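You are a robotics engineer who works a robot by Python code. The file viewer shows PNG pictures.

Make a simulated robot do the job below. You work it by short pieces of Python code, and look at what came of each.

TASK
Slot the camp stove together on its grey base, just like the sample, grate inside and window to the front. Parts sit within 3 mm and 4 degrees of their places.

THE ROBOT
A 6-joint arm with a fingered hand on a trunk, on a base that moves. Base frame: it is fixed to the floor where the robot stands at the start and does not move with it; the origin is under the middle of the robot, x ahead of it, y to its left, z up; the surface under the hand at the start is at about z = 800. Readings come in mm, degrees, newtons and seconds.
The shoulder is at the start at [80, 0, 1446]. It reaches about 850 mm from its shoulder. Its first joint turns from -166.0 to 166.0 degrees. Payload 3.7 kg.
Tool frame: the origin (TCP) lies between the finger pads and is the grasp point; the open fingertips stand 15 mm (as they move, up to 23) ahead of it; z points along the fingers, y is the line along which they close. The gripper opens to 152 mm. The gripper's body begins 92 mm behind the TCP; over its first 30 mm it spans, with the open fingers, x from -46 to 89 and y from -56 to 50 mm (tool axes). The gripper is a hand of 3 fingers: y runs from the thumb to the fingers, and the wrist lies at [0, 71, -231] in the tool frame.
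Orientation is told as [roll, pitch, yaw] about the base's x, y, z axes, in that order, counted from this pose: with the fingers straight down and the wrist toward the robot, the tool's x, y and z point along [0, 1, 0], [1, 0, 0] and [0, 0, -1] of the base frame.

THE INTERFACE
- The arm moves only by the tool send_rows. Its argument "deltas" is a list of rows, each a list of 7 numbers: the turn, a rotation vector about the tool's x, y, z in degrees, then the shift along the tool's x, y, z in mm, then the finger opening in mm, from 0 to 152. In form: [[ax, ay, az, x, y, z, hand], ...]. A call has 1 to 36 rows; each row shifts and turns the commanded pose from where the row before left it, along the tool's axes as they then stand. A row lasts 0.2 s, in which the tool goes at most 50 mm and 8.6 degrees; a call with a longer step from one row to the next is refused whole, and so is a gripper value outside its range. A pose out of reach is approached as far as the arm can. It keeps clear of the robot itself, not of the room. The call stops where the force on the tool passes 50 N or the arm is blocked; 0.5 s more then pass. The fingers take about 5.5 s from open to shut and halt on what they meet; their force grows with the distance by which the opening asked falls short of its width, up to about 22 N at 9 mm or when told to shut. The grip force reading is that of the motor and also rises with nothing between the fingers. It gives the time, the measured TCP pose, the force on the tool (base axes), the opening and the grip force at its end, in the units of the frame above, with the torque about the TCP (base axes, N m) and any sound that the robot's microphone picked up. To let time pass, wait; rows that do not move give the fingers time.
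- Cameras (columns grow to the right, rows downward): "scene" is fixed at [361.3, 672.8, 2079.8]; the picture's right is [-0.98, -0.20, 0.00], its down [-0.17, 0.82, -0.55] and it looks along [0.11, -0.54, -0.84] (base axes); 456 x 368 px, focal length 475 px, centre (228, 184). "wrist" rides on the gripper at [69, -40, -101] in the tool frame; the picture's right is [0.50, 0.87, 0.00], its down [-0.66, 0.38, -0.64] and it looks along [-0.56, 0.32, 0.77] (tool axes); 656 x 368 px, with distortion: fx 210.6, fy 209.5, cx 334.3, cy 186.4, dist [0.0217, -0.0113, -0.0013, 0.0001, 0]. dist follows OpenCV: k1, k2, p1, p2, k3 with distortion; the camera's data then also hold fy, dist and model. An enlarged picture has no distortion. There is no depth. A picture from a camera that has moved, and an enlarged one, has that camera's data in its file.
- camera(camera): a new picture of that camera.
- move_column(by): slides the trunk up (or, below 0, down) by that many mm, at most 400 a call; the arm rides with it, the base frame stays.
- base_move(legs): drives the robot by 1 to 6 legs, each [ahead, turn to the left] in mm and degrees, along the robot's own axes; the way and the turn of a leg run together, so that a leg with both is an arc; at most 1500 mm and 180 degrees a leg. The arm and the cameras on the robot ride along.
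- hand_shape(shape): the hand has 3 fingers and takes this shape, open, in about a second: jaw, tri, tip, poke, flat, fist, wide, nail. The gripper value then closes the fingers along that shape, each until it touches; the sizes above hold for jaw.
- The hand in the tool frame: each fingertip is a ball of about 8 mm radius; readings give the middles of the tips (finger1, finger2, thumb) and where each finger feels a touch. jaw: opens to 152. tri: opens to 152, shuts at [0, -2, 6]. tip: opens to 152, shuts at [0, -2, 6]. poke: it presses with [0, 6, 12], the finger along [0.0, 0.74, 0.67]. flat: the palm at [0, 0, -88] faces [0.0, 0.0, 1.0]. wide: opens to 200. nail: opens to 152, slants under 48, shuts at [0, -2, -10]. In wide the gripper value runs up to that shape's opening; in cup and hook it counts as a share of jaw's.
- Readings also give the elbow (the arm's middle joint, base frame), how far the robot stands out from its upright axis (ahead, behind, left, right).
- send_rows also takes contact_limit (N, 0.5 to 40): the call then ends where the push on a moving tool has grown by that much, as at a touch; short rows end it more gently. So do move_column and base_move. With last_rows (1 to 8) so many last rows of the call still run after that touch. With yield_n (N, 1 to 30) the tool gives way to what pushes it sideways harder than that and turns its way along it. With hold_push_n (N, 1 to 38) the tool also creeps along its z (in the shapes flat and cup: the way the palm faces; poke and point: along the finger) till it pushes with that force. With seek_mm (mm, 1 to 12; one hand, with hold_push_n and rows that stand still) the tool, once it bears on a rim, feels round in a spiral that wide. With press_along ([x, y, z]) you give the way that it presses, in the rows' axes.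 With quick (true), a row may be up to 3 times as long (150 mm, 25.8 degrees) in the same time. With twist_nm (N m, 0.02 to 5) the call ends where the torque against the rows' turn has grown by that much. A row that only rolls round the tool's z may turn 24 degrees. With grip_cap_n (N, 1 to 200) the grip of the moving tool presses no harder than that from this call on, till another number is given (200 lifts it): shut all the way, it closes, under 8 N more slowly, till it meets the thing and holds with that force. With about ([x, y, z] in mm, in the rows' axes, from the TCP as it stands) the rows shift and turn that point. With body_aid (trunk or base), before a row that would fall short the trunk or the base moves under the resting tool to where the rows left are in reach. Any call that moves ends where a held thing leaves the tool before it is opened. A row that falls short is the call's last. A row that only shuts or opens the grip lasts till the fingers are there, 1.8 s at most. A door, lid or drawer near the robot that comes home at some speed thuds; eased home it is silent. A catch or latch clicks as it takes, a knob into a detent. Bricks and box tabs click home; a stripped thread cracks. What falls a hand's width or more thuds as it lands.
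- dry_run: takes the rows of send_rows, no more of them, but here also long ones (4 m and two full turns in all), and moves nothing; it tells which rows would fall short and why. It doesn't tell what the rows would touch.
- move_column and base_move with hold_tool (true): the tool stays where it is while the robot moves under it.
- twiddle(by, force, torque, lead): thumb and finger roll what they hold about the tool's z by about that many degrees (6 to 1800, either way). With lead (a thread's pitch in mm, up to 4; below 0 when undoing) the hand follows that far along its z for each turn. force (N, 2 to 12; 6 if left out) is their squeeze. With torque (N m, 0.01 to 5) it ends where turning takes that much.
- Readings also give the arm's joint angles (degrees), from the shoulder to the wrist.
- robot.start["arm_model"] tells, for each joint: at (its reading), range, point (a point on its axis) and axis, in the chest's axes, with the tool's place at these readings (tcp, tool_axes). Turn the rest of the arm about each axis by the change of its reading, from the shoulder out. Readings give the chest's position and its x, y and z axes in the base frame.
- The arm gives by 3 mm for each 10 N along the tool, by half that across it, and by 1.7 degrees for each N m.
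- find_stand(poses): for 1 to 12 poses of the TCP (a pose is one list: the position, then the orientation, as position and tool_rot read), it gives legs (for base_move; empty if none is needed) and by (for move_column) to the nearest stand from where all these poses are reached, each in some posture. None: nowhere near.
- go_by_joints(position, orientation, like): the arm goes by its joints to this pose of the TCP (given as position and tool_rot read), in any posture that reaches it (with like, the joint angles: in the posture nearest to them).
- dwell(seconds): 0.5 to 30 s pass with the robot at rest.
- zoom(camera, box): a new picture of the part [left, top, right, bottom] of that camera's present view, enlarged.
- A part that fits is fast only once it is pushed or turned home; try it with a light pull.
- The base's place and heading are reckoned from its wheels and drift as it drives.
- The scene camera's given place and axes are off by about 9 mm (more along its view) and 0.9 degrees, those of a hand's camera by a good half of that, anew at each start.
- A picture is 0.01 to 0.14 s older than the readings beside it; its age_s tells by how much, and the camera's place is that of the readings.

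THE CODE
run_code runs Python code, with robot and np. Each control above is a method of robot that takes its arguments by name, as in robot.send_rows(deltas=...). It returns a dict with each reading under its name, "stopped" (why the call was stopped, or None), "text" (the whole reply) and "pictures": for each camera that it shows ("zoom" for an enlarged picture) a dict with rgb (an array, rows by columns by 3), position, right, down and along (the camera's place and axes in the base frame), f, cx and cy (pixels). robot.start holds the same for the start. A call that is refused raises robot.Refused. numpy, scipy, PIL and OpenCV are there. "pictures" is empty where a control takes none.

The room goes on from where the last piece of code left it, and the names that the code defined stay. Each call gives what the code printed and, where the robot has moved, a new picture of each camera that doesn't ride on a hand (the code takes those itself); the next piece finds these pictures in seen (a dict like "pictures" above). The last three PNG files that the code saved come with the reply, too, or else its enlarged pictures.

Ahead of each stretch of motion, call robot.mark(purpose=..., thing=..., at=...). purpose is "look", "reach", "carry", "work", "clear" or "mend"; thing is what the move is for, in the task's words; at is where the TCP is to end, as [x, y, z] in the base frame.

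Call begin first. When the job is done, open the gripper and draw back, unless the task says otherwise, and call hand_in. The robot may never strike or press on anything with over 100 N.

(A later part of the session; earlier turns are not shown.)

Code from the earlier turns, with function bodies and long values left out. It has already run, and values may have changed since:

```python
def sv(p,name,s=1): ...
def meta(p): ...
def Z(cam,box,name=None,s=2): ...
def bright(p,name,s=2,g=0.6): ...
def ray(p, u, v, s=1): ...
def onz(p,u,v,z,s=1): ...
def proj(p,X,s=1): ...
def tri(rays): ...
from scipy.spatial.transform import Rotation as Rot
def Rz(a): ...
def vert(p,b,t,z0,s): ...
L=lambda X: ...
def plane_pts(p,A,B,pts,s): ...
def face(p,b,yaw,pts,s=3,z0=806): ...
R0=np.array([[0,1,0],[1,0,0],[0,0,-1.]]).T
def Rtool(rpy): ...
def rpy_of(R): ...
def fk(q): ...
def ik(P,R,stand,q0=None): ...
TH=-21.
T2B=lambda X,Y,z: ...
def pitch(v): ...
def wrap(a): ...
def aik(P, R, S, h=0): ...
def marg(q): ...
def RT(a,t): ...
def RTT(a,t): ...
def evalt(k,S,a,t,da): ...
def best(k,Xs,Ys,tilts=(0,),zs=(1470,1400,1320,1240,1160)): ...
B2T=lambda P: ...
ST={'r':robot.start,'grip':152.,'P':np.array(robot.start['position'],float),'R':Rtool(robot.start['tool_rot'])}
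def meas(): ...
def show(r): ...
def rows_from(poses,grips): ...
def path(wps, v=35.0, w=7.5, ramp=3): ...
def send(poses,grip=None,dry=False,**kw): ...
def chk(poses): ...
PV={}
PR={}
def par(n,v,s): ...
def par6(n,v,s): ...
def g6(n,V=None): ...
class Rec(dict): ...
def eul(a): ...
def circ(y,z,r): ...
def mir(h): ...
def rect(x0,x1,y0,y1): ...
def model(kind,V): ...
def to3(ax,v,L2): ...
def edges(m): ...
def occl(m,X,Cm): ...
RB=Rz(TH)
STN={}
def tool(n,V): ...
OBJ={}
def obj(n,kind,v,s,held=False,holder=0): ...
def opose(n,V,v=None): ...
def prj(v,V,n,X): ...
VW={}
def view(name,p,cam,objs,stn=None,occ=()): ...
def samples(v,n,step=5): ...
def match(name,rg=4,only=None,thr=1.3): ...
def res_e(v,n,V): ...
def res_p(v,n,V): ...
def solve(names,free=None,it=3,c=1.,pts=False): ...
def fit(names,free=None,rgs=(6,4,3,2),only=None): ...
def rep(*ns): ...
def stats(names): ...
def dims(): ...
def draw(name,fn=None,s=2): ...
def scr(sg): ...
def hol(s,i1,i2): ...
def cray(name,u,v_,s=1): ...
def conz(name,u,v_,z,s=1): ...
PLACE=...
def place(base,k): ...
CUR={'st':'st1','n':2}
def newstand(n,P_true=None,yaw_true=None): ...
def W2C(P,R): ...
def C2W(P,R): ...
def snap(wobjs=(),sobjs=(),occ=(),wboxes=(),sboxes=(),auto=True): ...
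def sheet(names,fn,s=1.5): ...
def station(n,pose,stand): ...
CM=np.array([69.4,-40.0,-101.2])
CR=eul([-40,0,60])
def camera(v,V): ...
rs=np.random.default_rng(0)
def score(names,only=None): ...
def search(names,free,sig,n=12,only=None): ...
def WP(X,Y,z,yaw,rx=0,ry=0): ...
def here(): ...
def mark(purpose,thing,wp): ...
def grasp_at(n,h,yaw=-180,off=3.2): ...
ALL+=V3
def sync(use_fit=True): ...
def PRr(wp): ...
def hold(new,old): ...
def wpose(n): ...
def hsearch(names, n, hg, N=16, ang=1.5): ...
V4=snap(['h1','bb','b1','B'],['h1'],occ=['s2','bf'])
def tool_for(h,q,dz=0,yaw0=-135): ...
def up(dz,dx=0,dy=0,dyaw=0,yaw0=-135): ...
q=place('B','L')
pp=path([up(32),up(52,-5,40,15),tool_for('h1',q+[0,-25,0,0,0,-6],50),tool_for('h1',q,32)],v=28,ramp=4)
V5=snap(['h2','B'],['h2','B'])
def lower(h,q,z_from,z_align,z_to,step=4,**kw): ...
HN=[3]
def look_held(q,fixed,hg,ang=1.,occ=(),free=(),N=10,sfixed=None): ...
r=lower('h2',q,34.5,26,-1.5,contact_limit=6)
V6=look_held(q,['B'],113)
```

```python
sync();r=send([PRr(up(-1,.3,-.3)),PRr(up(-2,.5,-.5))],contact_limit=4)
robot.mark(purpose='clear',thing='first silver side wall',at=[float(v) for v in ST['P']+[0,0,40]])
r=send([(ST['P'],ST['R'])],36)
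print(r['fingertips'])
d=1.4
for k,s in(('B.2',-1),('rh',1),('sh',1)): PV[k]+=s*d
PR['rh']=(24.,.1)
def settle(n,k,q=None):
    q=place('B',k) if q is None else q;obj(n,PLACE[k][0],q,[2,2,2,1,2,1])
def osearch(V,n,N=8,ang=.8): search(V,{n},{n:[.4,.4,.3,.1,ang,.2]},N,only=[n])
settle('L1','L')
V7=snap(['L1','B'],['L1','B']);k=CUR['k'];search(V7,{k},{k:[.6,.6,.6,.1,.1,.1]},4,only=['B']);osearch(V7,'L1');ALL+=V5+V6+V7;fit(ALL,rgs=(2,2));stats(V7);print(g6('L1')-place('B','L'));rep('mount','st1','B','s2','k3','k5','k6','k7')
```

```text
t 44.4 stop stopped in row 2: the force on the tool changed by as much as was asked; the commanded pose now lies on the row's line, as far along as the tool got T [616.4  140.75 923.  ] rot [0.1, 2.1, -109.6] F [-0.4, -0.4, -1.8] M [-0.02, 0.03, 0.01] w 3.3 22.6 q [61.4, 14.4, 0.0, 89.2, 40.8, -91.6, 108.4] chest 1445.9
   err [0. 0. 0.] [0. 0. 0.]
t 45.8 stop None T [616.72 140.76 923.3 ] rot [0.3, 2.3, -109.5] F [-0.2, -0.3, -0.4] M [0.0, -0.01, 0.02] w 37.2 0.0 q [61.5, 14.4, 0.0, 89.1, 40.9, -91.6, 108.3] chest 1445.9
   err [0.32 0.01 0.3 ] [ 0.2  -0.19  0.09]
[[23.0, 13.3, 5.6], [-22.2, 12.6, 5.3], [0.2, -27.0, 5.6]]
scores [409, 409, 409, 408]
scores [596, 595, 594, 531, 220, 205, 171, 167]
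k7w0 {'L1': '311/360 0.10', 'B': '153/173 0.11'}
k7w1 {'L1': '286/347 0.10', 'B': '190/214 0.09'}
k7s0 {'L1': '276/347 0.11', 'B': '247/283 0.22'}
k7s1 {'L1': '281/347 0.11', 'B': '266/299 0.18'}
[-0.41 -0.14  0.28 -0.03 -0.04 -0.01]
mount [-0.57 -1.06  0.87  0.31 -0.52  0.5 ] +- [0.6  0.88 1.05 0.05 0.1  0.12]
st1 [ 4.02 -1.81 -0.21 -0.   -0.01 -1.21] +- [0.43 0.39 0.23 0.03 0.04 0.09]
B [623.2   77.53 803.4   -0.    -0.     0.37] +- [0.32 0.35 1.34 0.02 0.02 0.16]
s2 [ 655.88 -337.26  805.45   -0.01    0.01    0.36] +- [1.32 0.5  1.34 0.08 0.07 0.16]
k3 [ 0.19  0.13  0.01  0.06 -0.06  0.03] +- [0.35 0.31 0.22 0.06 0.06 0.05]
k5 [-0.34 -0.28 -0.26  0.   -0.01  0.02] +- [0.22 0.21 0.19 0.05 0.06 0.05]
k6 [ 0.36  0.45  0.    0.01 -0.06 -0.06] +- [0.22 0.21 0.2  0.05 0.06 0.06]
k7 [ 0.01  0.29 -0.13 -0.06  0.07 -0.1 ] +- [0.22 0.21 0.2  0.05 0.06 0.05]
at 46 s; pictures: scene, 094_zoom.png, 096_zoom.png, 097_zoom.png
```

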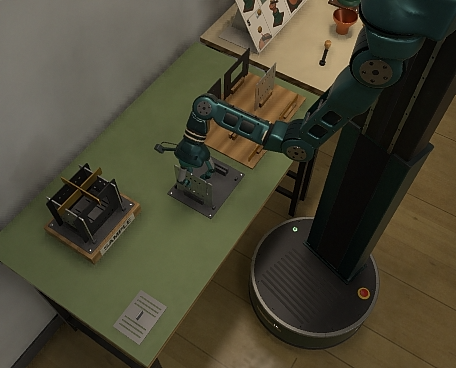

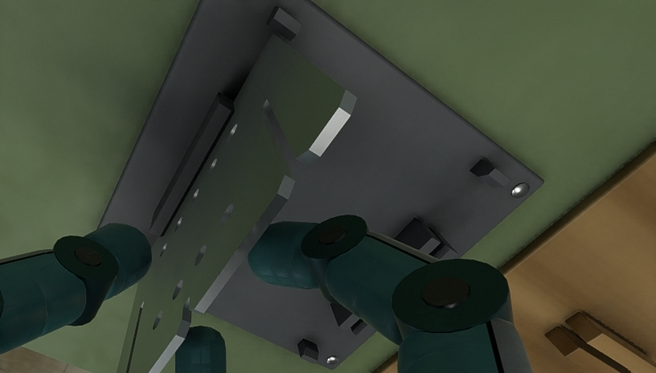

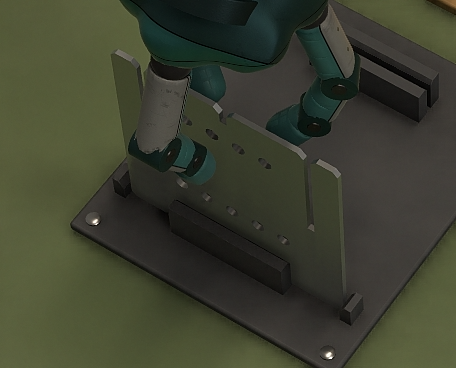

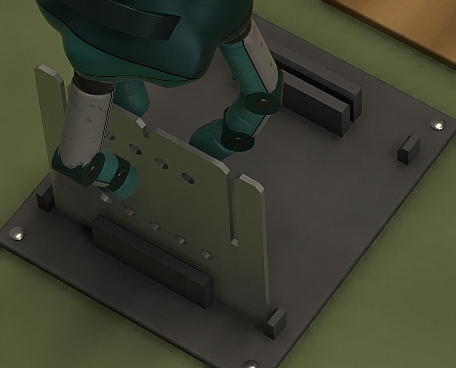

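```python
sync();X,y=grasp_at('s2',113)
mark('reach','second silver side wall',WP(*X,y))
pp=path([up(36),WP(625,70,975,-100),WP(X[0],X[1]+40,972,y+6),WP(X[0],X[1],957,y)],v=38)
r=send(pp,38)
def look_fixed(w,s,occ=(),add=True):
    V=snap(w,s,occ=occ);k=CUR['k'];search(V,{k},{k:[.8,.8,.8,.1,.1,.1]},6)
    if add: ALL.extend(V);fit(ALL,rgs=(2,2))
    stats(V);rep(k);sheet(V,'b.png',1);return V
V8=look_fixed(['s2','bf','b2','bb'],['s2'],occ=['L1']);print(tool(CUR['k'],PV)[0],grasp_at('s2',113))
```

```text
t 49.9 stop None T [ 659.09 -335.17  960.9 ] rot [0.1, 0.0, 160.8] F [-0.3, 0.7, 0.5] M [0.03, -0.01, -0.01] w 39.2 0.2 q [117.7, 28.6, 0.0, 75.3, 27.5, -74.5, 135.7] chest 1445.9
   err [ 1.78 -0.42  3.72] [-0.1  -0.02  0.23]
scores [394, 376, 364, 306, 300, 255]
k8w0 {'s2': '223/309 0.74', 'bf': '79/115 0.26', 'b2': '64/78 0.17', 'bb': '54/89 0.20'}
k8w1 {'s2': '53/76 0.87', 'bf': '191/395 0.27', 'bb': '90/101 0.21'}
k8w2 {'s2': '159/251 0.50', 'b2': '121/142 0.44'}
k8w3 {'s2': '78/86 0.83', 'bf': '54/83 0.18', 'bb': '161/337 0.37'}
k8s0 {'s2': '199/248 0.15'}
k8 [-0.29 -0.49  2.01  0.14 -0.16  0.16] +- [0.34 0.26 0.24 0.07 0.06 0.05]
[ 654.38 -338.31  963.51] (array([ 654.45, -336.58,  924.68]), np.float64(-179.3401952625006))
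at 50 s; pictures: scene, b.png
```

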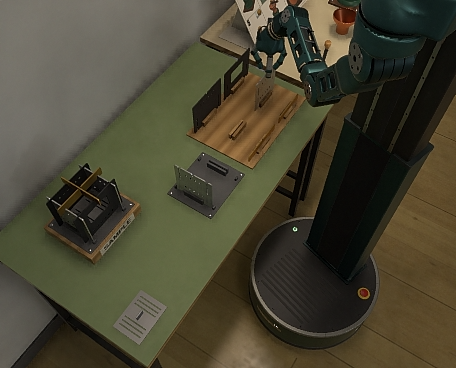

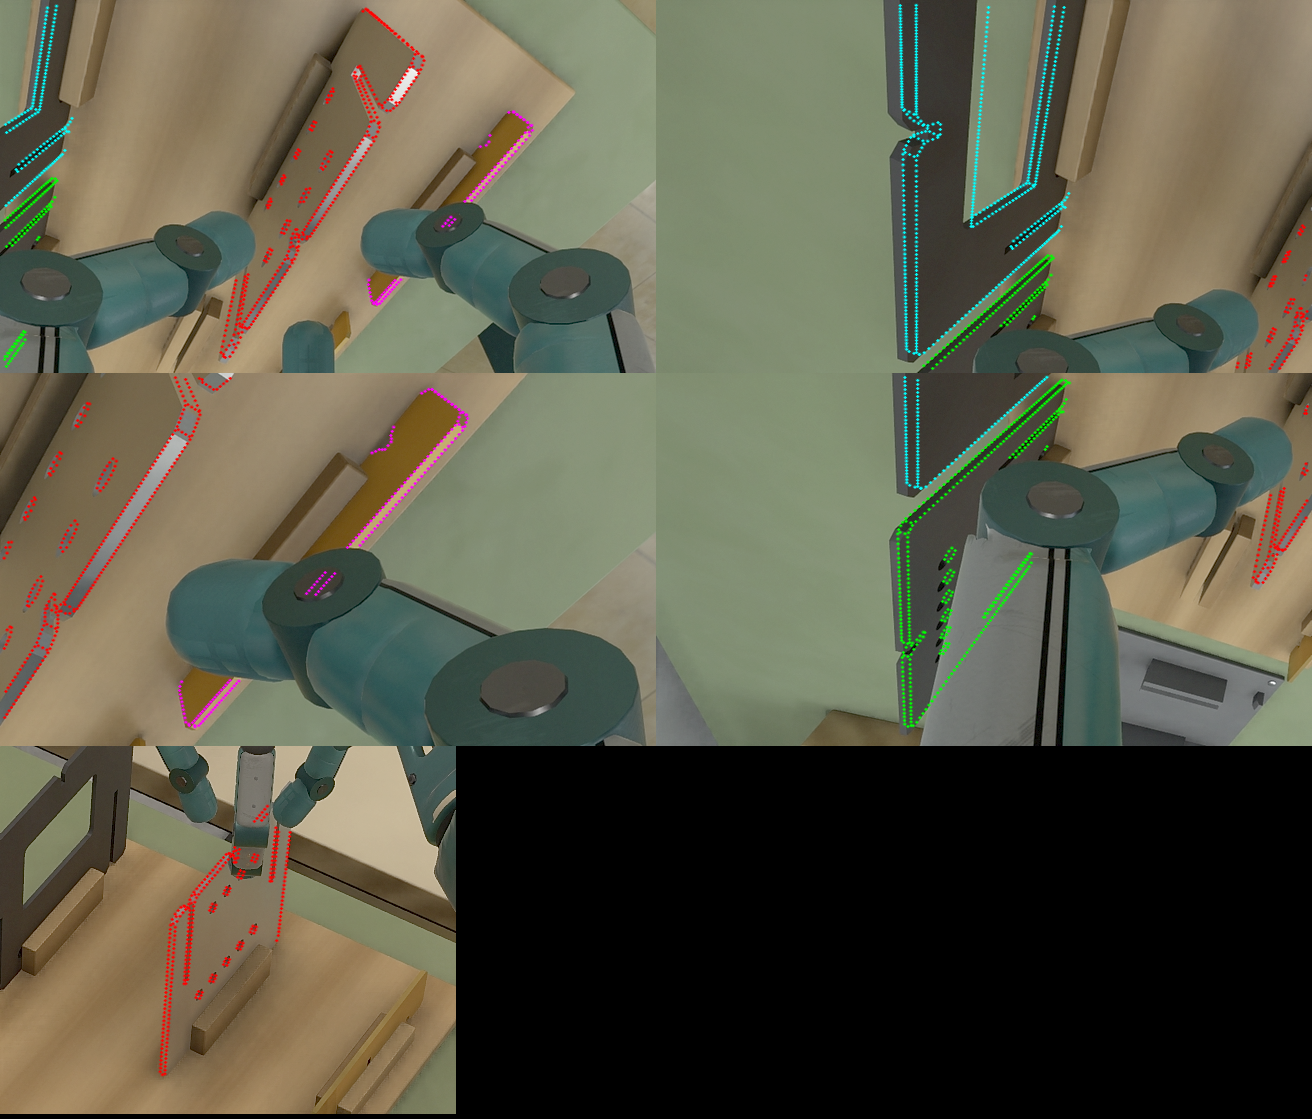

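```python
def campose(p):
    R=Rot.from_matrix(np.c_[p['right'],p['down'],p['along']]@CR.T).as_matrix();return p['position']-R@CM,R
for k in ['k3w0','k4w0','k5w0','k6w0','k7w0']+V8[:4]:
    P,R=campose(VW[k]['p']);_,P0,R0_=STN[VW[k]['cam']];print(k,RB.T@P-P0,Rot.from_matrix(RB.T@R@R0_.T).as_rotvec(degrees=True),g6(VW[k]['cam']))
ALL=[k for k in ALL if k not in V8];fit(ALL,rgs=(3,2,2))
for i in range(6): PV[f'k8.{i}']=0;PR[f'k8.{i}']=(0,[2,2,2,.3,.3,.3][i])
search(V8,{'k8'},{'k8':[1.5,1.5,1.5,.15,.15,.15]},20);rep('k8');stats(V8);sheet(V8,'b.png',1)
```

```text
k3w0 [-0.64  1.15  0.65] [ 0.18 -0.13  0.03] [ 0.6   0.62 -0.74  0.1   0.03  0.  ]
k4w0 [ 1.01  1.02 -0.26] [0.1  0.05 0.11] [ 0.08  0.03 -0.79  0.03  0.04  0.06]
k5w0 [-1.05  0.18 -0.22] [-0.03  0.08  0.04] [-0.36 -0.33 -0.46  0.03 -0.06 -0.01]
k6w0 [-1.03  0.56  0.45] [-0.07  0.02 -0.03] [ 0.35  0.45 -0.2   0.04 -0.1  -0.08]
k7w0 [ 0.58 -0.31  0.6 ] [-0.28  0.16 -0.09] [-0.    0.3  -0.34 -0.03  0.04 -0.13]
k8w0 [-0.95 -0.5   0.47] [ 0.07  0.02 -0.09] [-0.29 -0.49  2.01  0.14 -0.16  0.16]
k8w1 [-0.95 -0.5   0.47] [ 0.07  0.02 -0.09] [-0.29 -0.49  2.01  0.14 -0.16  0.16]
k8w2 [-0.95 -0.5   0.47] [ 0.07  0.02 -0.09] [-0.29 -0.49  2.01  0.14 -0.16  0.16]
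k8w3 [-0.95 -0.5   0.47] [ 0.07  0.02 -0.09] [-0.29 -0.49  2.01  0.14 -0.16  0.16]
scores [1079, 1078, 1078, 1078, 1078, 1078, 460, 417]
k8 [-2.02 -1.37 -0.02 -0.01  0.   -0.07] +- [0.02 0.02 0.03 0.01 0.01 0.01]
k8w0 {'s2': '302/320 0.11', 'bf': '107/114 0.11', 'b2': '74/80 0.12', 'bb': '60/83 0.21'}
k8w1 {'s2': '69/77 0.10', 'bf': '392/409 0.06', 'bb': '97/100 0.16'}
k8w2 {'s2': '241/251 0.10', 'b2': '126/143 0.08'}
k8w3 {'s2': '91/95 0.05', 'bf': '89/90 0.07', 'bb': '241/336 0.16'}
k8s0 {'s2': '199/248 0.18'}
at 50 s; pictures: b.png
```

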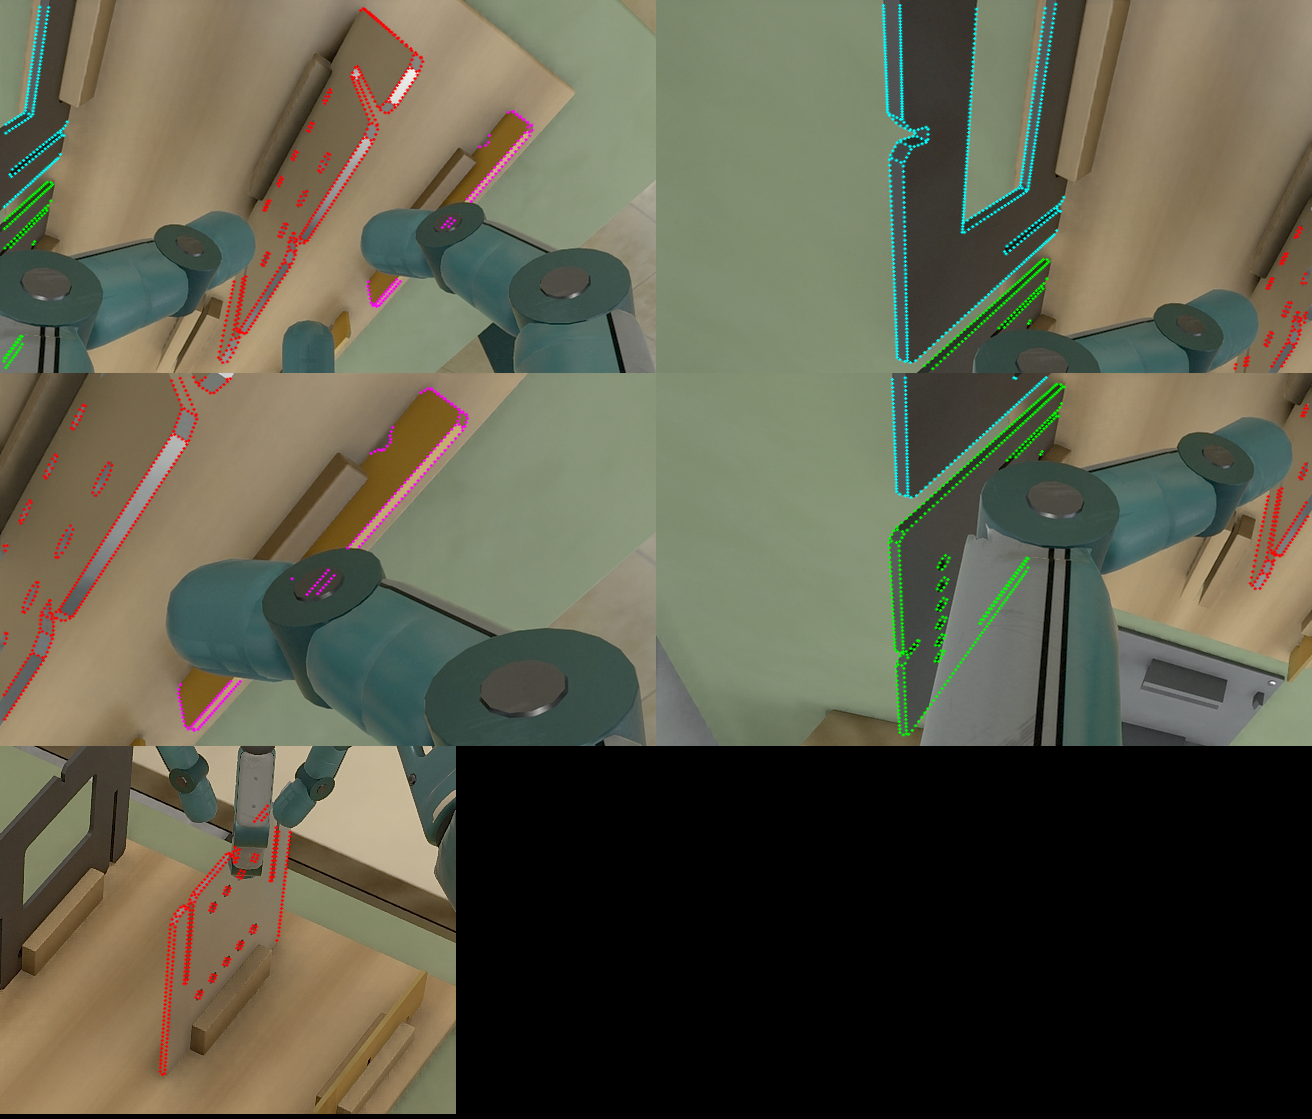

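```python
SS=[.55,.55,.55,.12,.12,.12]
for n in STN:
    for i in range(6): PR[f'{n}.{i}']=(0,SS[i])
ALL+=V8;fit(ALL,rgs=(2,2));rep('k8','st1','mount','B')
def ksearch(V,only=None,N=14,s=1.2):
    k=CUR['k']
    for i in range(6): PR[f'{k}.{i}']=(0,3*SS[i])
    search([v for v in V if VW[v]['cam']!='scene'],{k},{k:[s,s,s,.12,.12,.12]},N,only=only)
    for i in range(6): PR[f'{k}.{i}']=(0,SS[i])
def look_fixed(w,s,occ=(),add=False):
    V=snap(w,s,occ=occ);ksearch(V)
    if add: ALL.extend(V);fit(ALL,rgs=(2,2))
    stats(V);rep(CUR['k']);sheet(V,'b.png',1);return V
def look_held(q,fixed,hg,ang=1.,occ=(),free=(),N=12,sfixed=None,holder=0):
    n='h%d'%HN[0];HN[0]+=1;hold(n,CUR['h']);OBJ[n]['holder']=holder
    V=snap([n]+fixed,[n]+(fixed if sfixed is None else sfixed),occ=occ);k=CUR['k']
    ksearch(V,fixed)
    hsearch(V,n,hg,N,ang);fit(V,{n,k,*free},(4,2,2));rep(n,k);stats(V);print('held - place',wpose(n)-q);sheet(V,'b.png',1);return V
sync();X,y=grasp_at('s2',113)
pp=path([WP(X[0],X[1],X[2]+20,y),WP(*X,y)],v=14,ramp=2)
r=send(pp+pp[-1:],[38]*(len(pp)-1)+[32,0]);print(r['fingertips'],r.get('touch'))
CUR['h']='s2';V9=look_held(g6('s2'),['bf','b2'],113,occ=['bb'],sfixed=[],holder=22)
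```

```text
k8 [-0.45 -0.71 -0.01 -0.01  0.   -0.05] +- [0.46 0.34 0.28 0.06 0.05 0.05]
st1 [ 4.12 -2.08 -0.15 -0.   -0.01 -1.25] +- [0.55 0.51 0.25 0.03 0.03 0.09]
mount [-1.63 -1.12  0.69  0.32 -0.34  0.29] +- [0.6  0.89 1.07 0.05 0.08 0.1 ]
B [623.43  77.91 803.55  -0.    -0.     0.63] +- [0.41 0.42 1.34 0.02 0.02 0.14]
t 53.1 stop None T [ 658.57 -333.54  923.1 ] rot [0.1, 0.0, 160.8] F [0.8, -0.2, -0.3] M [0.01, 0.01, 0.0] w 2.7 22.3 q [117.4, 28.1, 0.0, 68.0, 28.6, -67.5, 132.1] chest 1445.9
   err [-0.94  0.33 -1.91] [-0.1  -0.02 -0.07]
[[6.2, 2.7, 4.9], [-6.2, 2.9, 4.0], [-0.2, -10.0, 5.6]] [[2.4, -0.2, 4.2], None, [0.1, -5.8, 6.6]]
scores [336, 336, 336, 335, 273, 262, 189, 176]
hscores [401, 401, 401, 400, 400, 399, 272, 231]
h4 [  -2.29    0.33 -117.17    0.15    0.88 -179.92] +- [0.04 0.08 0.07 0.04 0.02 0.03]
k9 [ 1.25  0.5  -0.2  -0.02 -0.01 -0.01] +- [0.06 0.04 0.03 0.03 0.03 0.02]
k9w0 {'h4': '268/277 0.09', 'bf': '115/122 0.06', 'b2': '74/77 0.11'}
k9w1 {'h4': '37/39 0.13', 'bf': '438/452 0.07'}
k9w2 {'h4': '206/222 0.11', 'b2': '149/154 0.10'}
k9s0 {'h4': '168/225 0.10'}
held - place [-0.49  0.21  0.02  0.01  0.84 -0.  ]
at 53 s; pictures: scene, b.png
```

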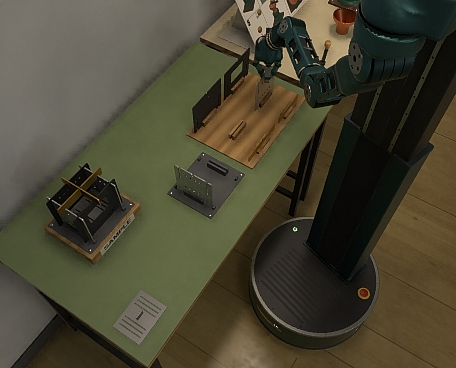

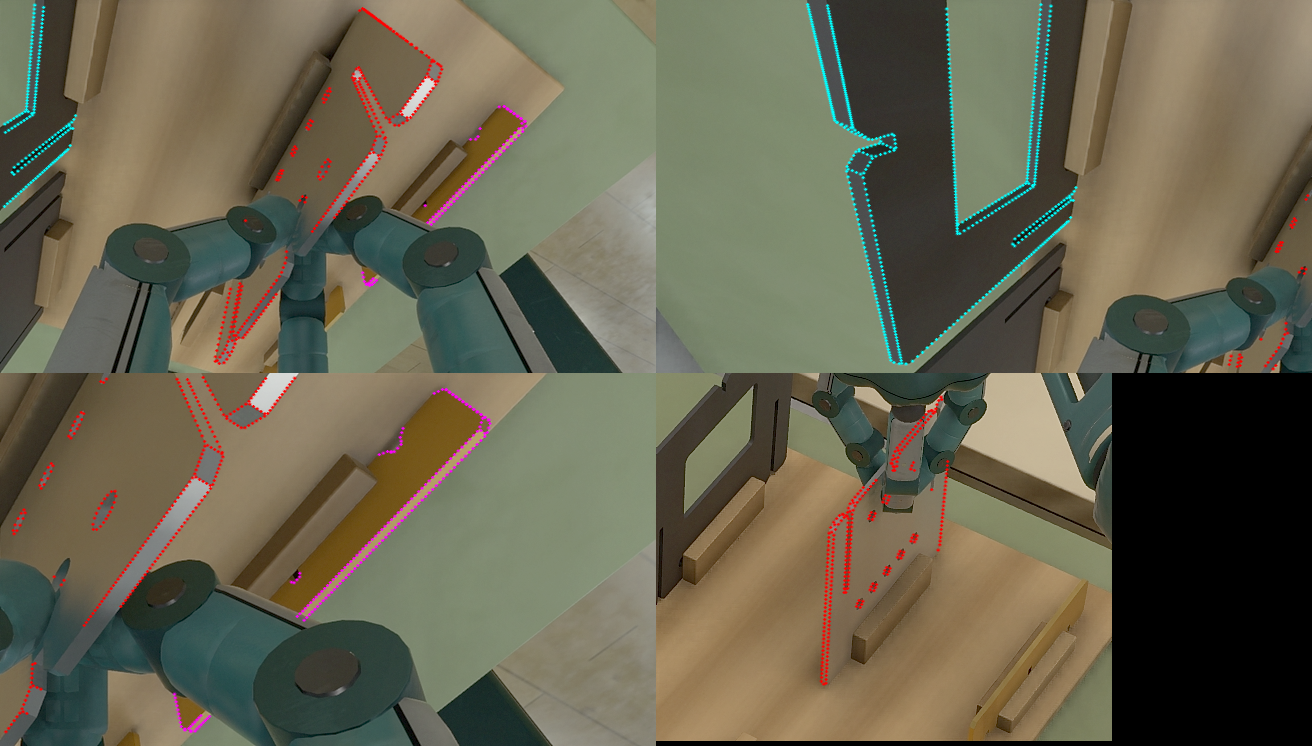

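```python
sync();q=place('B','R');h=CUR['h']
pp=path([up(32),up(48,-5,45,8),tool_for(h,q+[3,-35,0,0,0,-12],46),tool_for(h,q,33)],v=30,ramp=4);chk(pp)
d=robot.dry_run(deltas=rows_from(pp,[0]*len(pp)))['text'];print(d)
if 'every row is in reach' in d:
    mark('carry','second silver side wall',tool_for(h,q));r=send(pp,0)
    V10=look_held(q,['B','L1'],111,ang=2)
```

```text
[ 659.82 -333.04  930.37] [117.1   28.1    0.    69.47  28.22 -68.69 133.01 537.47]
[ 655.64 -295.31  970.44] [114.48  24.74   0.    83.92  28.6  -80.29 134.95 498.2 ]
[ 645.04 -206.35  970.64] [107.4   17.87   0.    94.96  34.03 -90.   126.77 463.01]
[ 634.6  -121.74  969.63] [ 98.72  14.04   0.   100.38  39.18 -98.56 117.65 444.22]
[625.83 -45.32 967.67] [  88.78   13.24    0.    101.03   42.72 -105.78  108.84  441.91]
[621.15   5.72 956.27] [  81.07   14.15    0.     97.13   43.69 -109.35  100.3   455.58]
[620.75  10.88 953.81] [  80.26   14.3     0.     96.36   43.66 -109.58   99.09  458.25]
every row is in reach
fingertips at the last pose, as now bent (base frame): [[587.0, -217.0, 949.0], [576.0, -213.0, 950.0], [586.0, -202.0, 948.0]]
t 57.6 stop None T [620.46   9.91 952.9 ] rot [0.1, 1.0, -109.1] F [0.7, 0.6, -2.2] M [-0.04, -0.01, -0.01] w 2.8 21.7 q [80.8, 14.2, 0.0, 96.5, 43.8, -109.9, 98.7] chest 1445.9
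   err [-0.29 -0.97 -0.91] [0.11 0.04 0.1 ]
scores [553, 551, 551, 551, 551, 551, 551, 551]
hscores [537, 536, 536, 536, 535, 307, 234, 179]
h5 [  -0.66    0.26 -117.06    0.18    1.78 -180.03] +- [0.04 0.05 0.09 0.03 0.02 0.03]
k10 [-0.93 -0.5   0.4  -0.04 -0.07  0.08] +- [0.05 0.04 0.04 0.02 0.02 0.01]
k10w0 {'h5': '272/306 0.09', 'B': '166/175 0.11', 'L1': '65/71 0.14'}
k10w1 {'h5': '275/309 0.10', 'B': '313/328 0.13', 'L1': '134/145 0.10'}
k10w2 {'B': '127/132 0.17', 'L1': '417/445 0.13'}
k10s0 {'h5': '294/375 0.09', 'B': '182/189 0.15', 'L1': '97/112 0.24'}
k10s1 {'h5': '145/177 0.15', 'B': '296/316 0.17', 'L1': '317/380 0.20'}
k10s2 {'h5': '58/71 0.17', 'B': '278/297 0.20', 'L1': '323/380 0.19'}
held - place [-1.26 -2.94 32.56 -0.    0.83  0.07]
at 58 s; pictures: scene, b.png
```

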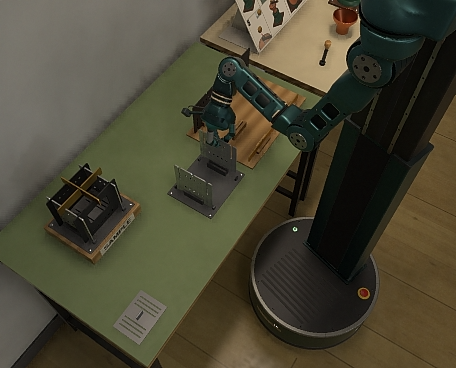

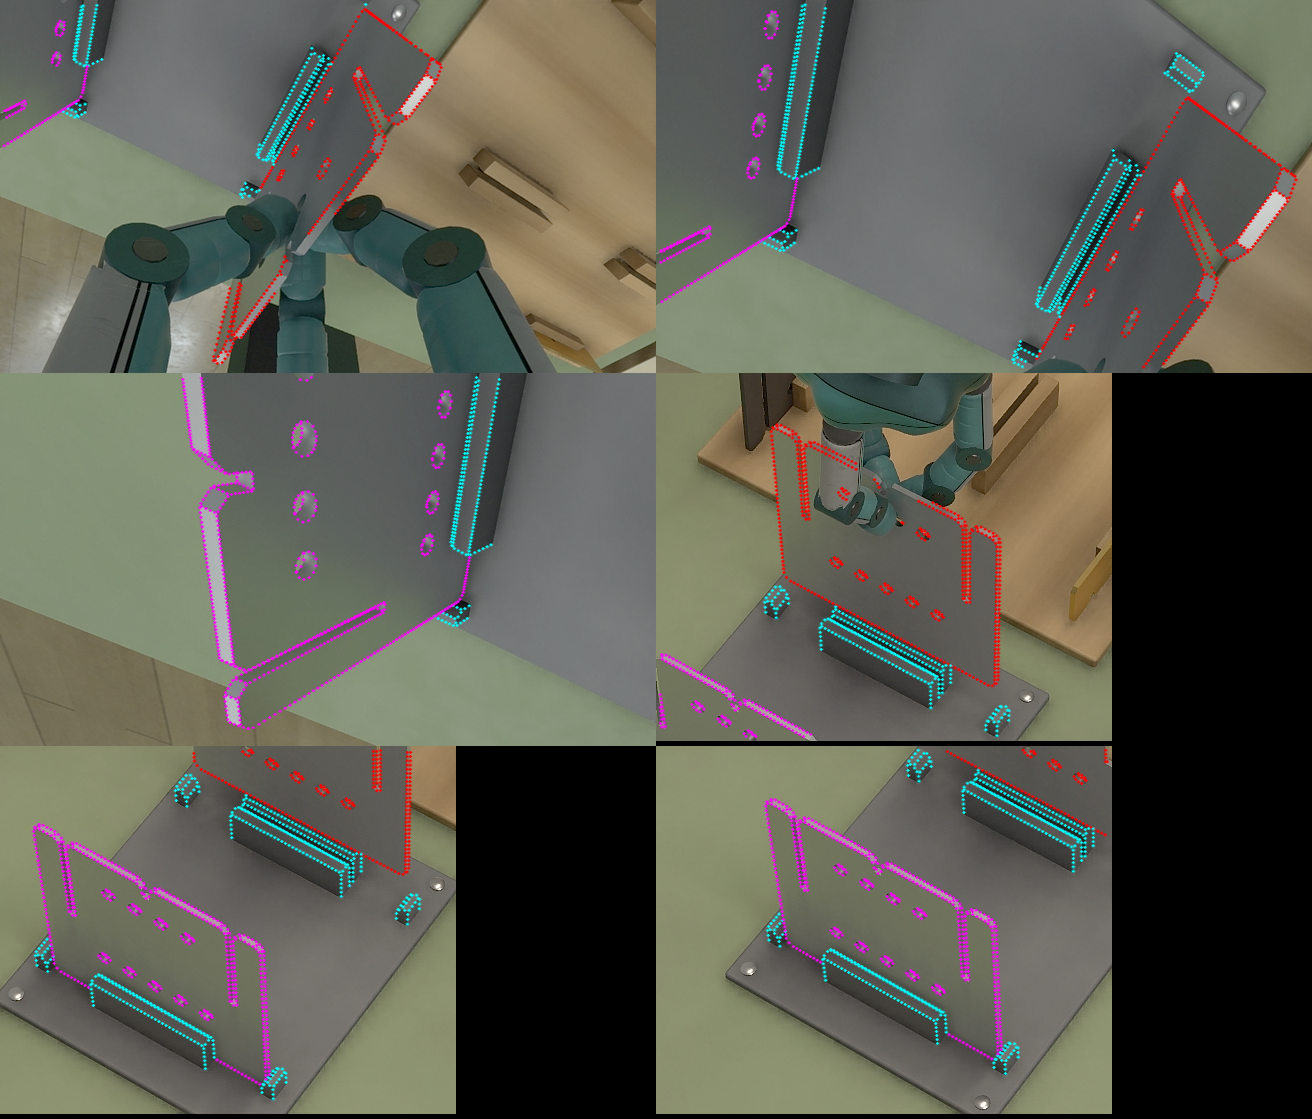

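```python
r=lower(CUR['h'],q+[0,.3,0,0,0,0],32.5,27,-2,step=3.5,contact_limit=6)
V11=look_held(q,['B','L1'],111)
```

```text
t 60.1 stop None T [619.23  12.01 921.3 ] rot [-0.2, 1.4, -109.0] F [1.1, -1.1, 0.8] M [-0.02, 0.0, 0.02] w 3.1 21.6 q [80.5, 13.5, 0.0, 90.2, 42.7, -104.8, 94.2] chest 1446.0
   err [-1.53  1.02  2.62] [-0.39  0.35  0.1 ]
scores [520, 520, 519, 519, 503, 502, 403, 222]
hscores [561, 561, 561, 561, 560, 560, 559, 559]
h6 [   0.25    0.78 -116.8    -0.14    2.28 -180.15] +- [0.04 0.06 0.08 0.03 0.02 0.02]
k11 [ 0.75  0.38 -0.6  -0.05 -0.09  0.01] +- [0.04 0.04 0.03 0.02 0.02 0.01]
k11w0 {'h6': '245/280 0.14', 'B': '155/165 0.10', 'L1': '47/65 0.18'}
k11w1 {'h6': '228/266 0.10', 'B': '306/323 0.16', 'L1': '89/105 0.09'}
k11w2 {'B': '131/141 0.15', 'L1': '459/501 0.13'}
k11s0 {'h6': '249/335 0.09', 'B': '123/129 0.30', 'L1': '142/174 0.23'}
k11s1 {'h6': '167/209 0.13', 'B': '237/255 0.26', 'L1': '319/380 0.19'}
k11s2 {'h6': '84/107 0.15', 'B': '222/236 0.27', 'L1': '323/380 0.20'}
held - place [-0.77 -0.08  0.22 -0.04  0.94 -0.01]
at 60 s; pictures: scene, b.png
```

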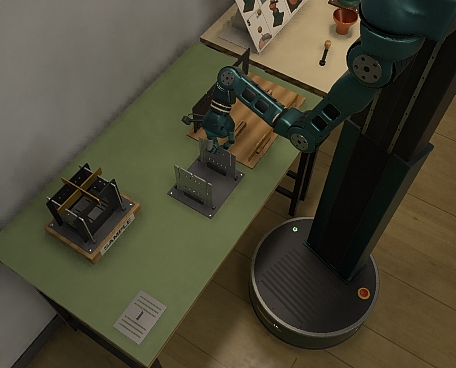

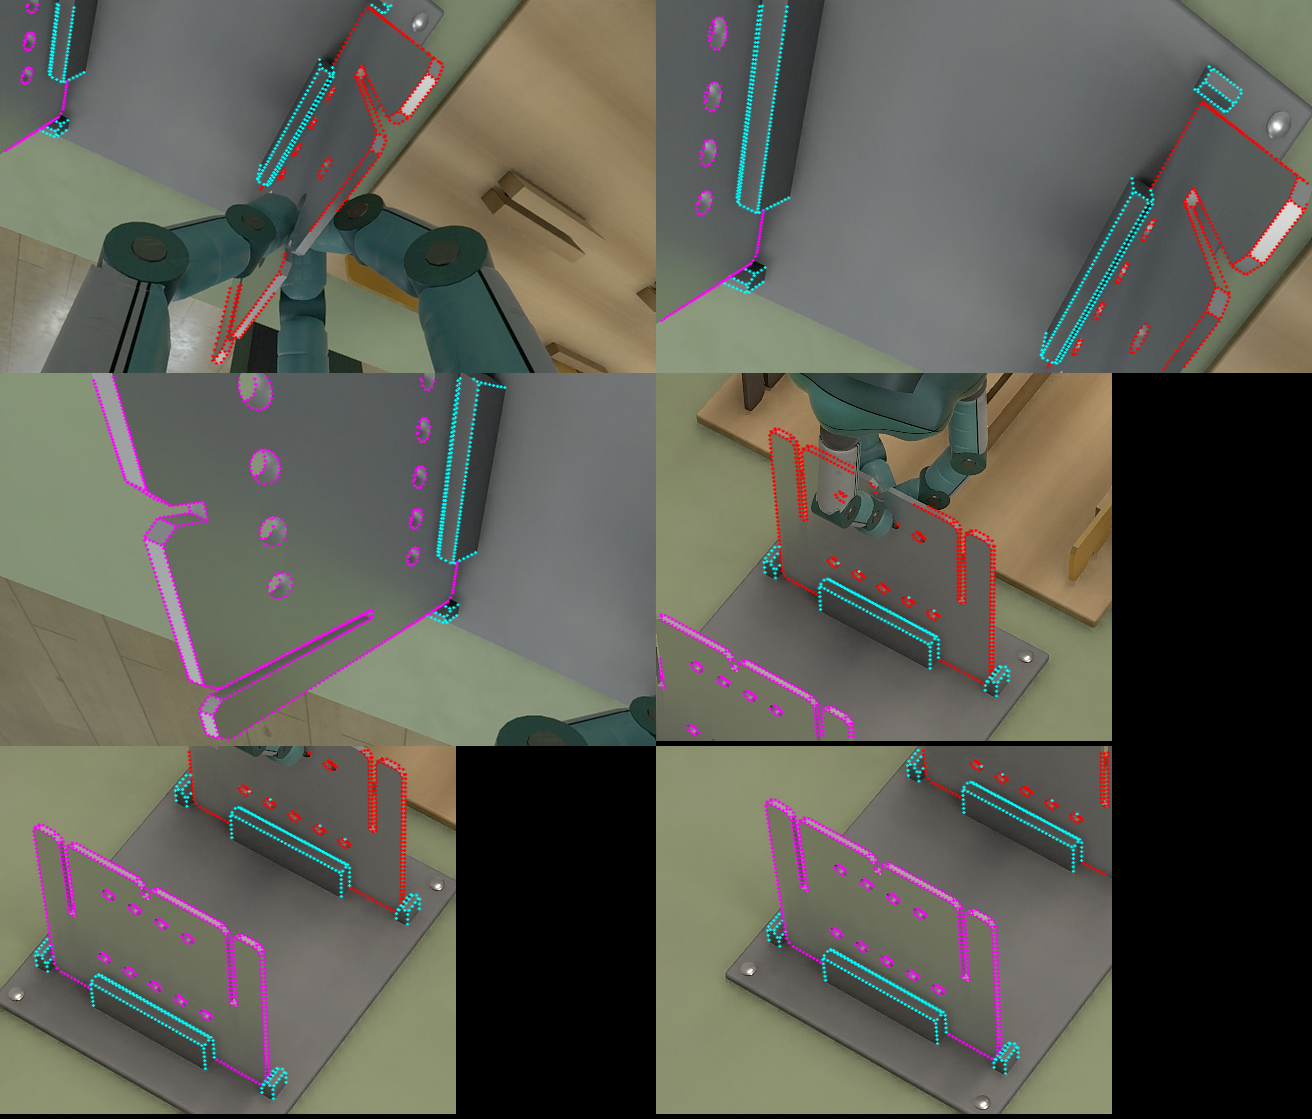

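```python
sync();robot.mark(purpose='clear',thing='second silver side wall',at=[float(v) for v in ST['P']+[0,0,40]])
g=PRr(up(0,.3,-1.7));r=send([g,g,g],[0,0,36])
settle('R1','R')
V12=snap(['R1','L1','B'],['R1','L1','B']);ksearch(V12,['B','L1']);osearch(V12,'R1');ALL+=V10+V12;fit(ALL,rgs=(2,2));stats(V12);print(g6('R1')-place('B','R'),g6('L1')-place('B','L'));sheet(V12,'b.png',1)
r=ST['r'];h=r['robot x, y, heading'][2]
for D in (240,280,320):
    print(D)
    for n,wp,zc in [('Fhigh',WP(570,77,1070,-180),1476),('Fd',WP(570,77,922,-180),1476),('g0',WP(530,533,820,0),1446),('g0up',WP(530,533,870,0),1446),('g180',WP(524,533,820,180),1446),('G',WP(620,78,848,-180),1446),('bb',WP(772,-151,924,-180),1380),('Khigh',WP(670,78,1070,-180),1446),('b1',WP(552,-153,833,-180),1446),('U',WP(620,78,945,-180),1446)]:
        S=np.array(r['chest position'])+Rz(h)@[80+D,0,0];S[2]=zc;print('  ',n,aik(*PRr(wp),S,h))
```

```text
t 61.8 stop None T [621.41  10.49 920.  ] rot [-0.1, 1.4, -109.0] F [0.3, 0.2, -0.4] M [0.02, -0.03, 0.01] w 34.7 0.0 q [80.8, 13.6, 0.0, 89.7, 42.7, -104.7, 93.7] chest 1445.9
   err [ 1.13 -0.19 -0.7 ] [ 0.05 -0.01 -0.02]
scores [551, 551, 550, 550, 550, 549, 527, 388]
scores [605, 605, 604, 604, 604, 604, 294, 165]
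k12w0 {'R1': '307/363 0.13', 'L1': '48/65 0.08', 'B': '155/162 0.13'}
k12w1 {'R1': '6/7 0.14', 'L1': '455/503 0.10', 'B': '140/147 0.17'}
k12w2 {'R1': '227/256 0.13', 'L1': '86/105 0.07', 'B': '309/320 0.08'}
k12s0 {'R1': '282/360 0.12', 'L1': '141/176 0.07', 'B': '127/131 0.29'}
k12s1 {'R1': '76/96 0.10', 'L1': '318/380 0.08', 'B': '223/239 0.22'}
k12s2 {'R1': '174/212 0.12', 'L1': '323/380 0.08', 'B': '240/258 0.22'}
[-0.82 -0.37  0.14  0.01  0.07 -0.  ] [-0.4  -0.18  0.17 -0.01 -0.    0.01]
240
   Fhigh [ 109.02   -2.52    0.    139.5    21.95 -101.54  156.63  284.53]
   Fd [109.02 -12.44   0.   113.92  23.17 -68.61 143.15 393.31]
   g0 [ 25.3   29.18   0.    42.82  29.47 -99.48  46.67 587.74]
   g0up [  25.3    24.98    0.     61.62   31.57 -112.08   54.36  555.36]
   g180 [   7.1    11.22    0.     71.7   -39.07  -70.01 -103.27  531.93]
   G [102.7   -5.31   0.    97.71  21.19 -57.84 145.82 453.58]
   bb [116.93  43.67   0.    53.41  28.01 -68.01 133.52 571.36]
   Khigh [  98.31   13.89    0.    126.06   15.53 -102.07  164.46  343.43]
   b1 [139.36  18.13   0.    64.43  38.81 -68.44 104.76 549.25]
   U [102.7   -3.78   0.   117.41  18.24 -77.85 153.51 379.37]
280
   Fhigh [ 118.08    0.      0.    136.64   27.27 -103.82  150.71  297.32]
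   Fd [118.08  -9.73   0.   111.54  27.77 -72.72 134.8  402.66]
   g0 [  27.75   20.02    0.     58.51   29.1  -106.34   47.82  561.76]
   g0up [  27.75   17.67    0.     73.32   31.62 -117.1    54.59  527.79]
   g180 [   8.      3.99    0.     81.18  -38.42  -71.2  -105.5   506.24]
   G [110.77  -3.37   0.    95.71  25.92 -61.01 137.2  460.45]
   bb [120.68  49.41   0.    41.75  30.99 -64.7  126.78 589.13]
   Khigh [ 105.43   14.99    0.    124.29   19.94 -102.84  159.76  350.92]
   b1 [142.87  25.13   0.    53.03  40.45 -67.26  98.85 572.03]
   U [110.77  -1.88   0.   115.37  22.82 -80.32 146.41 387.56]
320
   Fhigh [ 125.83    3.23    0.    132.71   31.55 -105.84  145.53  314.71]
   Fd [125.84  -6.17   0.   108.15  31.16 -76.6  128.04 415.67]
   g0 [  30.68   12.8     0.     69.46   28.36 -110.99   47.04  537.5 ]
   g0up [  30.68   11.24    0.     82.67   31.2  -121.12   53.47  501.89]
   g180 [   9.15   -2.83    0.     89.01  -37.99  -71.29 -107.12  482.5 ]
   G [118.07  -0.58   0.    92.67  29.61 -64.19 129.8  470.63]
   bb None
   Khigh [ 112.09   16.71    0.    121.48   23.91 -103.46  155.16  362.69]
   b1 [145.89  34.94   0.    35.07  43.14 -63.11  90.48 596.63]
   U [118.07   0.83   0.   112.32  26.64 -82.81 140.11 399.61]
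at 62 s; pictures: scene, b.png
```

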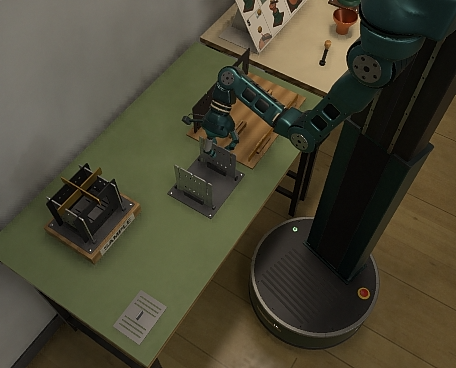

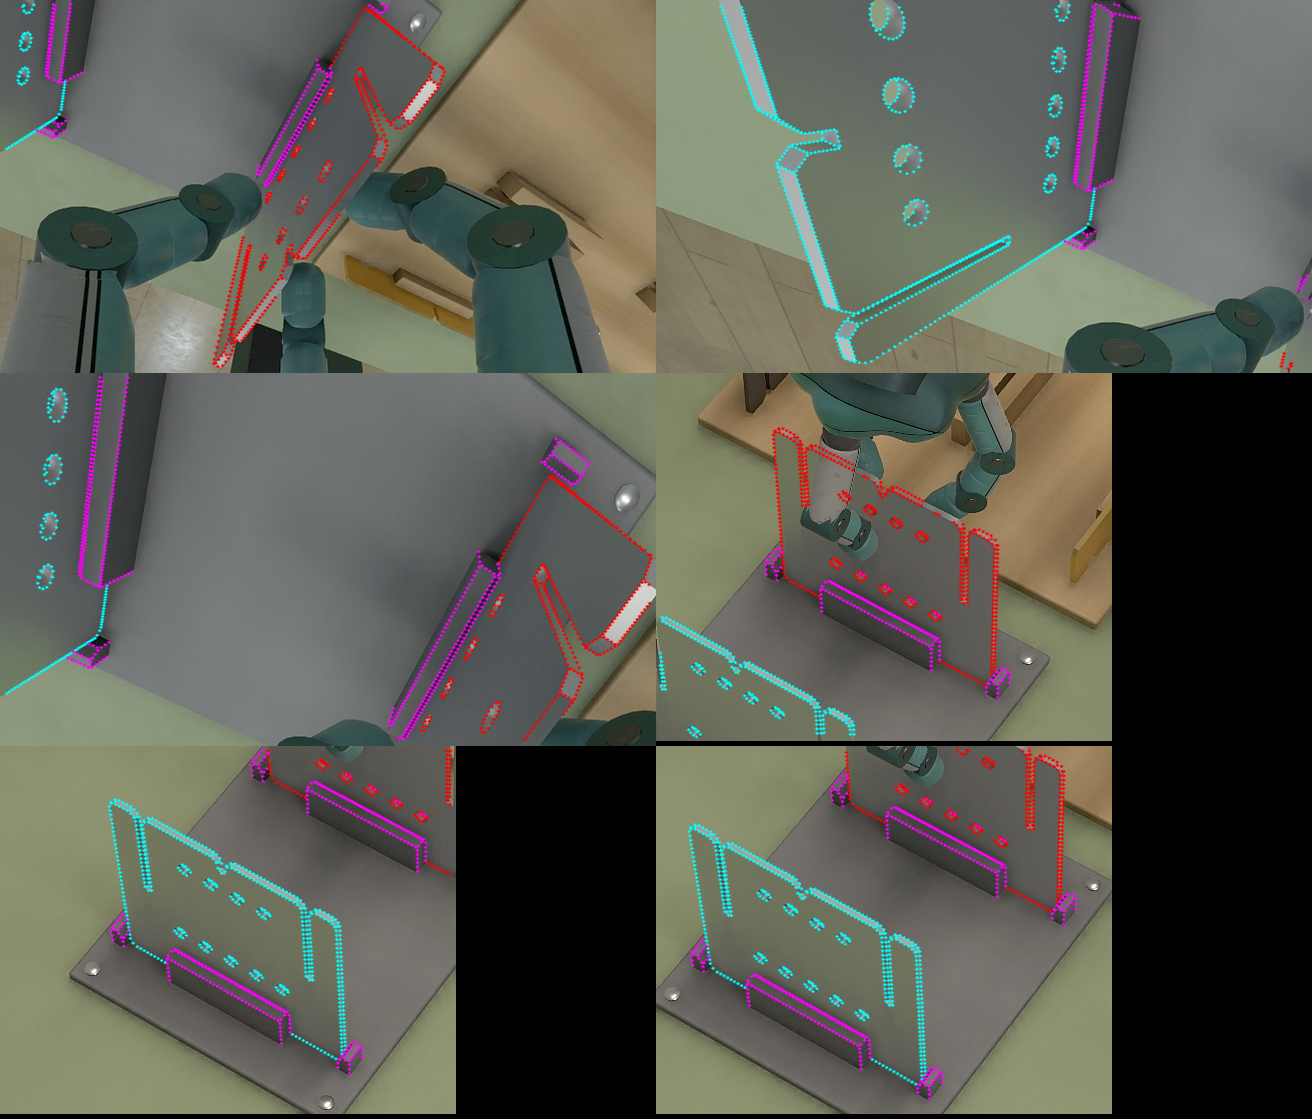

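```python
sync();X,y=grasp_at('bf',113);print(X,y)
pp=path([up(36),WP(650,-70,990,-118),WP(X[0],X[1],1035,y)],v=38);chk(pp)
d=robot.dry_run(deltas=rows_from(pp,[44]*len(pp)))['text'];print(d)
if 'every row is in reach' in d:
    mark('reach','black wall with the window',WP(*X,y));r=send(pp,44)
    r=robot.move_column(by=float(958-r['position'][2]));ST['r']=r;show(r)
    V13=look_fixed(['bf','bb','b2'],['bf'],occ=['L1','R1'],add=True);print(tool(CUR['k'],PV)[0],grasp_at('bf',113))
```

```text
[ 772.9  -335.13  924.9 ] -179.29029460613117
[621.02  10.58 931.14] [  80.62   13.9     0.     91.79   43.16 -106.42   95.44  473.54]
[633.14 -24.24 979.51] [  85.25   15.54    0.    100.42   43.16 -108.26  108.97  444.06]
[657.48 -88.71 996.18] [  92.86   18.49    0.     99.89   39.23 -102.11  120.06  445.95]
[ 695.08 -170.78 1014.71] [100.27  25.96   0.    91.84  33.95 -94.23 129.79 473.37]
[ 743.46 -265.66 1029.02] [105.98  38.14   0.    72.75  27.31 -81.25 138.18 529.26]
[ 777.39 -329.59 1035.1 ] [108.69  50.09   0.    50.12  23.58 -67.59 142.24 576.96]
[ 777.39 -329.59 1035.1 ] [108.69  50.09   0.    50.12  23.58 -67.59 142.24 576.96]
every row is in reach
fingertips at the last pose, as now bent (base frame): [[588.0, -603.0, 1029.0], [602.0, -562.0, 1029.0], [632.0, -595.0, 1028.0]]
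t 66.1 stop None T [ 775.93 -329.52 1034.8 ] rot [0.0, 0.0, 160.9] F [0.4, 0.2, 0.5] M [0.03, -0.03, 0.0] w 42.0 0.0 q [109.0, 49.9, 0.0, 50.6, 23.7, -67.8, 142.2] chest 1445.9
   err [-1.46  0.07 -0.3 ] [-0.01 -0.02 -0.03]
t 67.6 stop None T [ 777.17 -330.54  958.7 ] rot [0.0, 0.1, 160.9] F [-0.2, -0.1, -0.3] M [-0.02, 0.01, -0.02] w 42.0 0.0 q [109.0, 50.1, 0.0, 50.4, 23.7, -67.7, 142.2] chest 1368.7
scores [415, 415, 415, 415, 415, 414, 414, 413]
k13w0 {'bf': '306/332 0.12', 'bb': '58/58 0.27', 'b2': '44/49 0.11'}
k13w1 {'bf': '88/96 0.09', 'bb': '304/322 0.14'}
k13w2 {'b2': '120/130 0.07'}
k13s0 {'bf': '277/309 0.12'}
k13 [ 0.55  0.21  0.22 -0.01 -0.   -0.08] +- [0.33 0.33 0.25 0.05 0.05 0.04]
[ 773.19 -335.86  958.85] (array([ 772.33, -335.44,  924.88]), np.float64(-179.3575279954322))
at 68 s; pictures: scene, b.png
```

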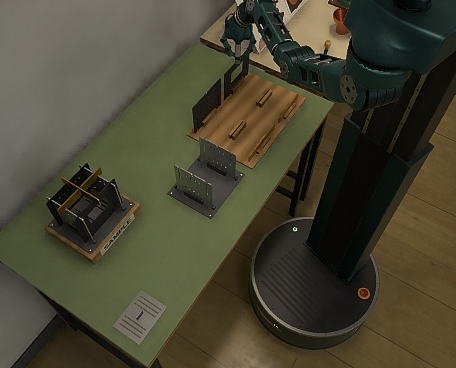

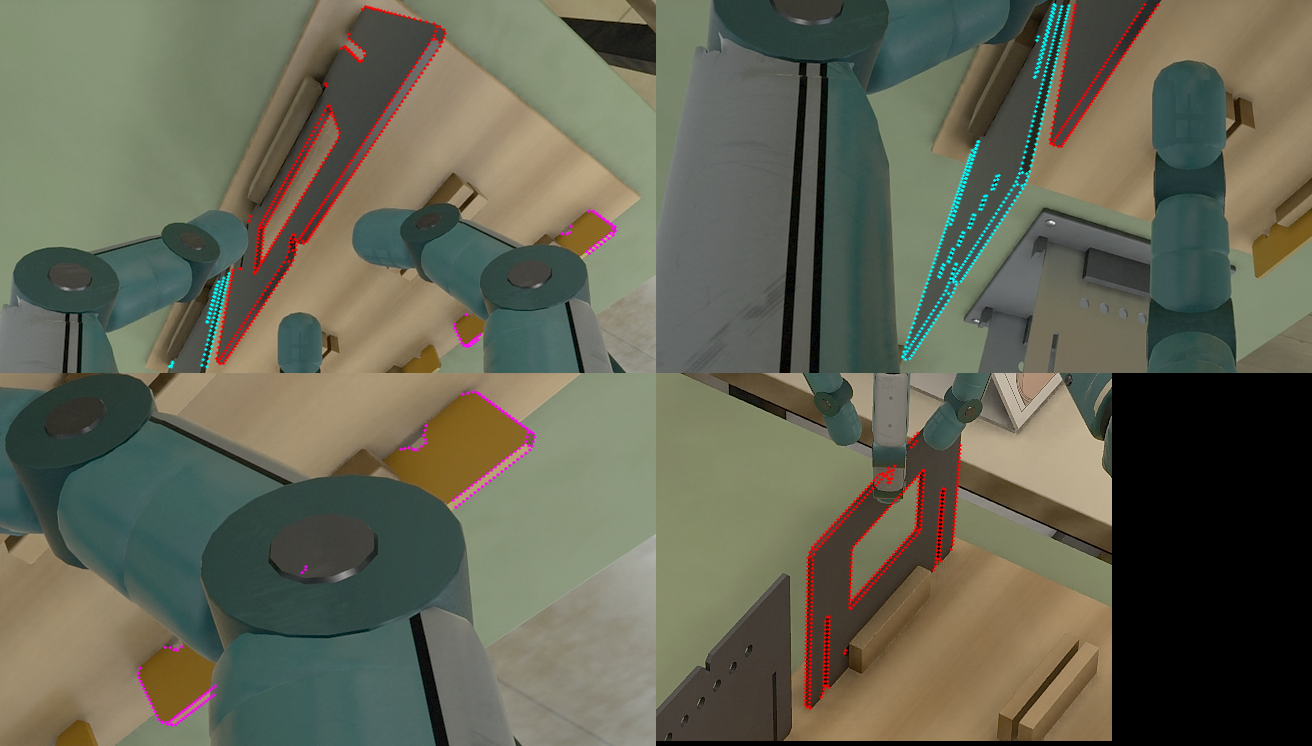

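```python
sync();X,y=grasp_at('bf',111.5,off=3.6)
pp=path([WP(X[0],X[1],X[2]+20,y),WP(*X,y)],v=14,ramp=2)
r=send(pp+pp[-1:],[44]*(len(pp)-1)+[34,0]);print(r['fingertips'],r.get('touch'))
if r['finger_force']<18: r=send(pp[-1:],0)
CUR['h']='bf';V14=look_held(g6('bf'),['bb','b2','R1'],111,occ=['L1'],sfixed=[],holder=22)
```

```text
t 71.3 stop None T [ 775.26 -329.45  923.  ] rot [-0.1, 0.1, 161.0] F [1.5, 0.0, -0.1] M [-0.01, -0.04, 0.01] w 2.4 22.3 q [109.0, 49.7, 0.0, 43.4, 25.2, -61.1, 138.8] chest 1368.7
   err [-1.23  0.48 -0.45] [ 0.09 -0.11  0.14]
[[5.5, 3.0, 4.9], [-4.9, 2.3, 4.7], [-0.1, -10.1, 7.2]] [None, None, [0.3, -4.2, 5.4]]
scores [381, 379, 378, 377, 376, 376, 365, 267]
hscores [265, 265, 265, 265, 265, 265, 265, 265]
h7 [  -6.22    0.73 -116.22   -0.01   -1.07  180.  ] +- [0.08 0.08 0.07 0.05 0.04 0.03]
k14 [ 0.84  0.13 -0.35 -0.04  0.06 -0.13] +- [0.02 0.05 0.06 0.01 0.01 0.01]
k14w0 {'h7': '244/264 0.09', 'bb': '32/33 0.25', 'b2': '65/79 0.11'}
k14w1 {'h7': '148/155 0.13', 'bb': '178/185 0.16', 'R1': '59/71 0.14'}
k14w2 {'b2': '217/247 0.06'}
k14w3 {'bb': '65/68 0.06', 'R1': '339/422 0.12'}
k14s0 {'h7': '253/291 0.10'}
held - place [-0.17  0.01  0.76  0.04  0.17  0.  ]
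at 71 s; pictures: scene, b.png
```

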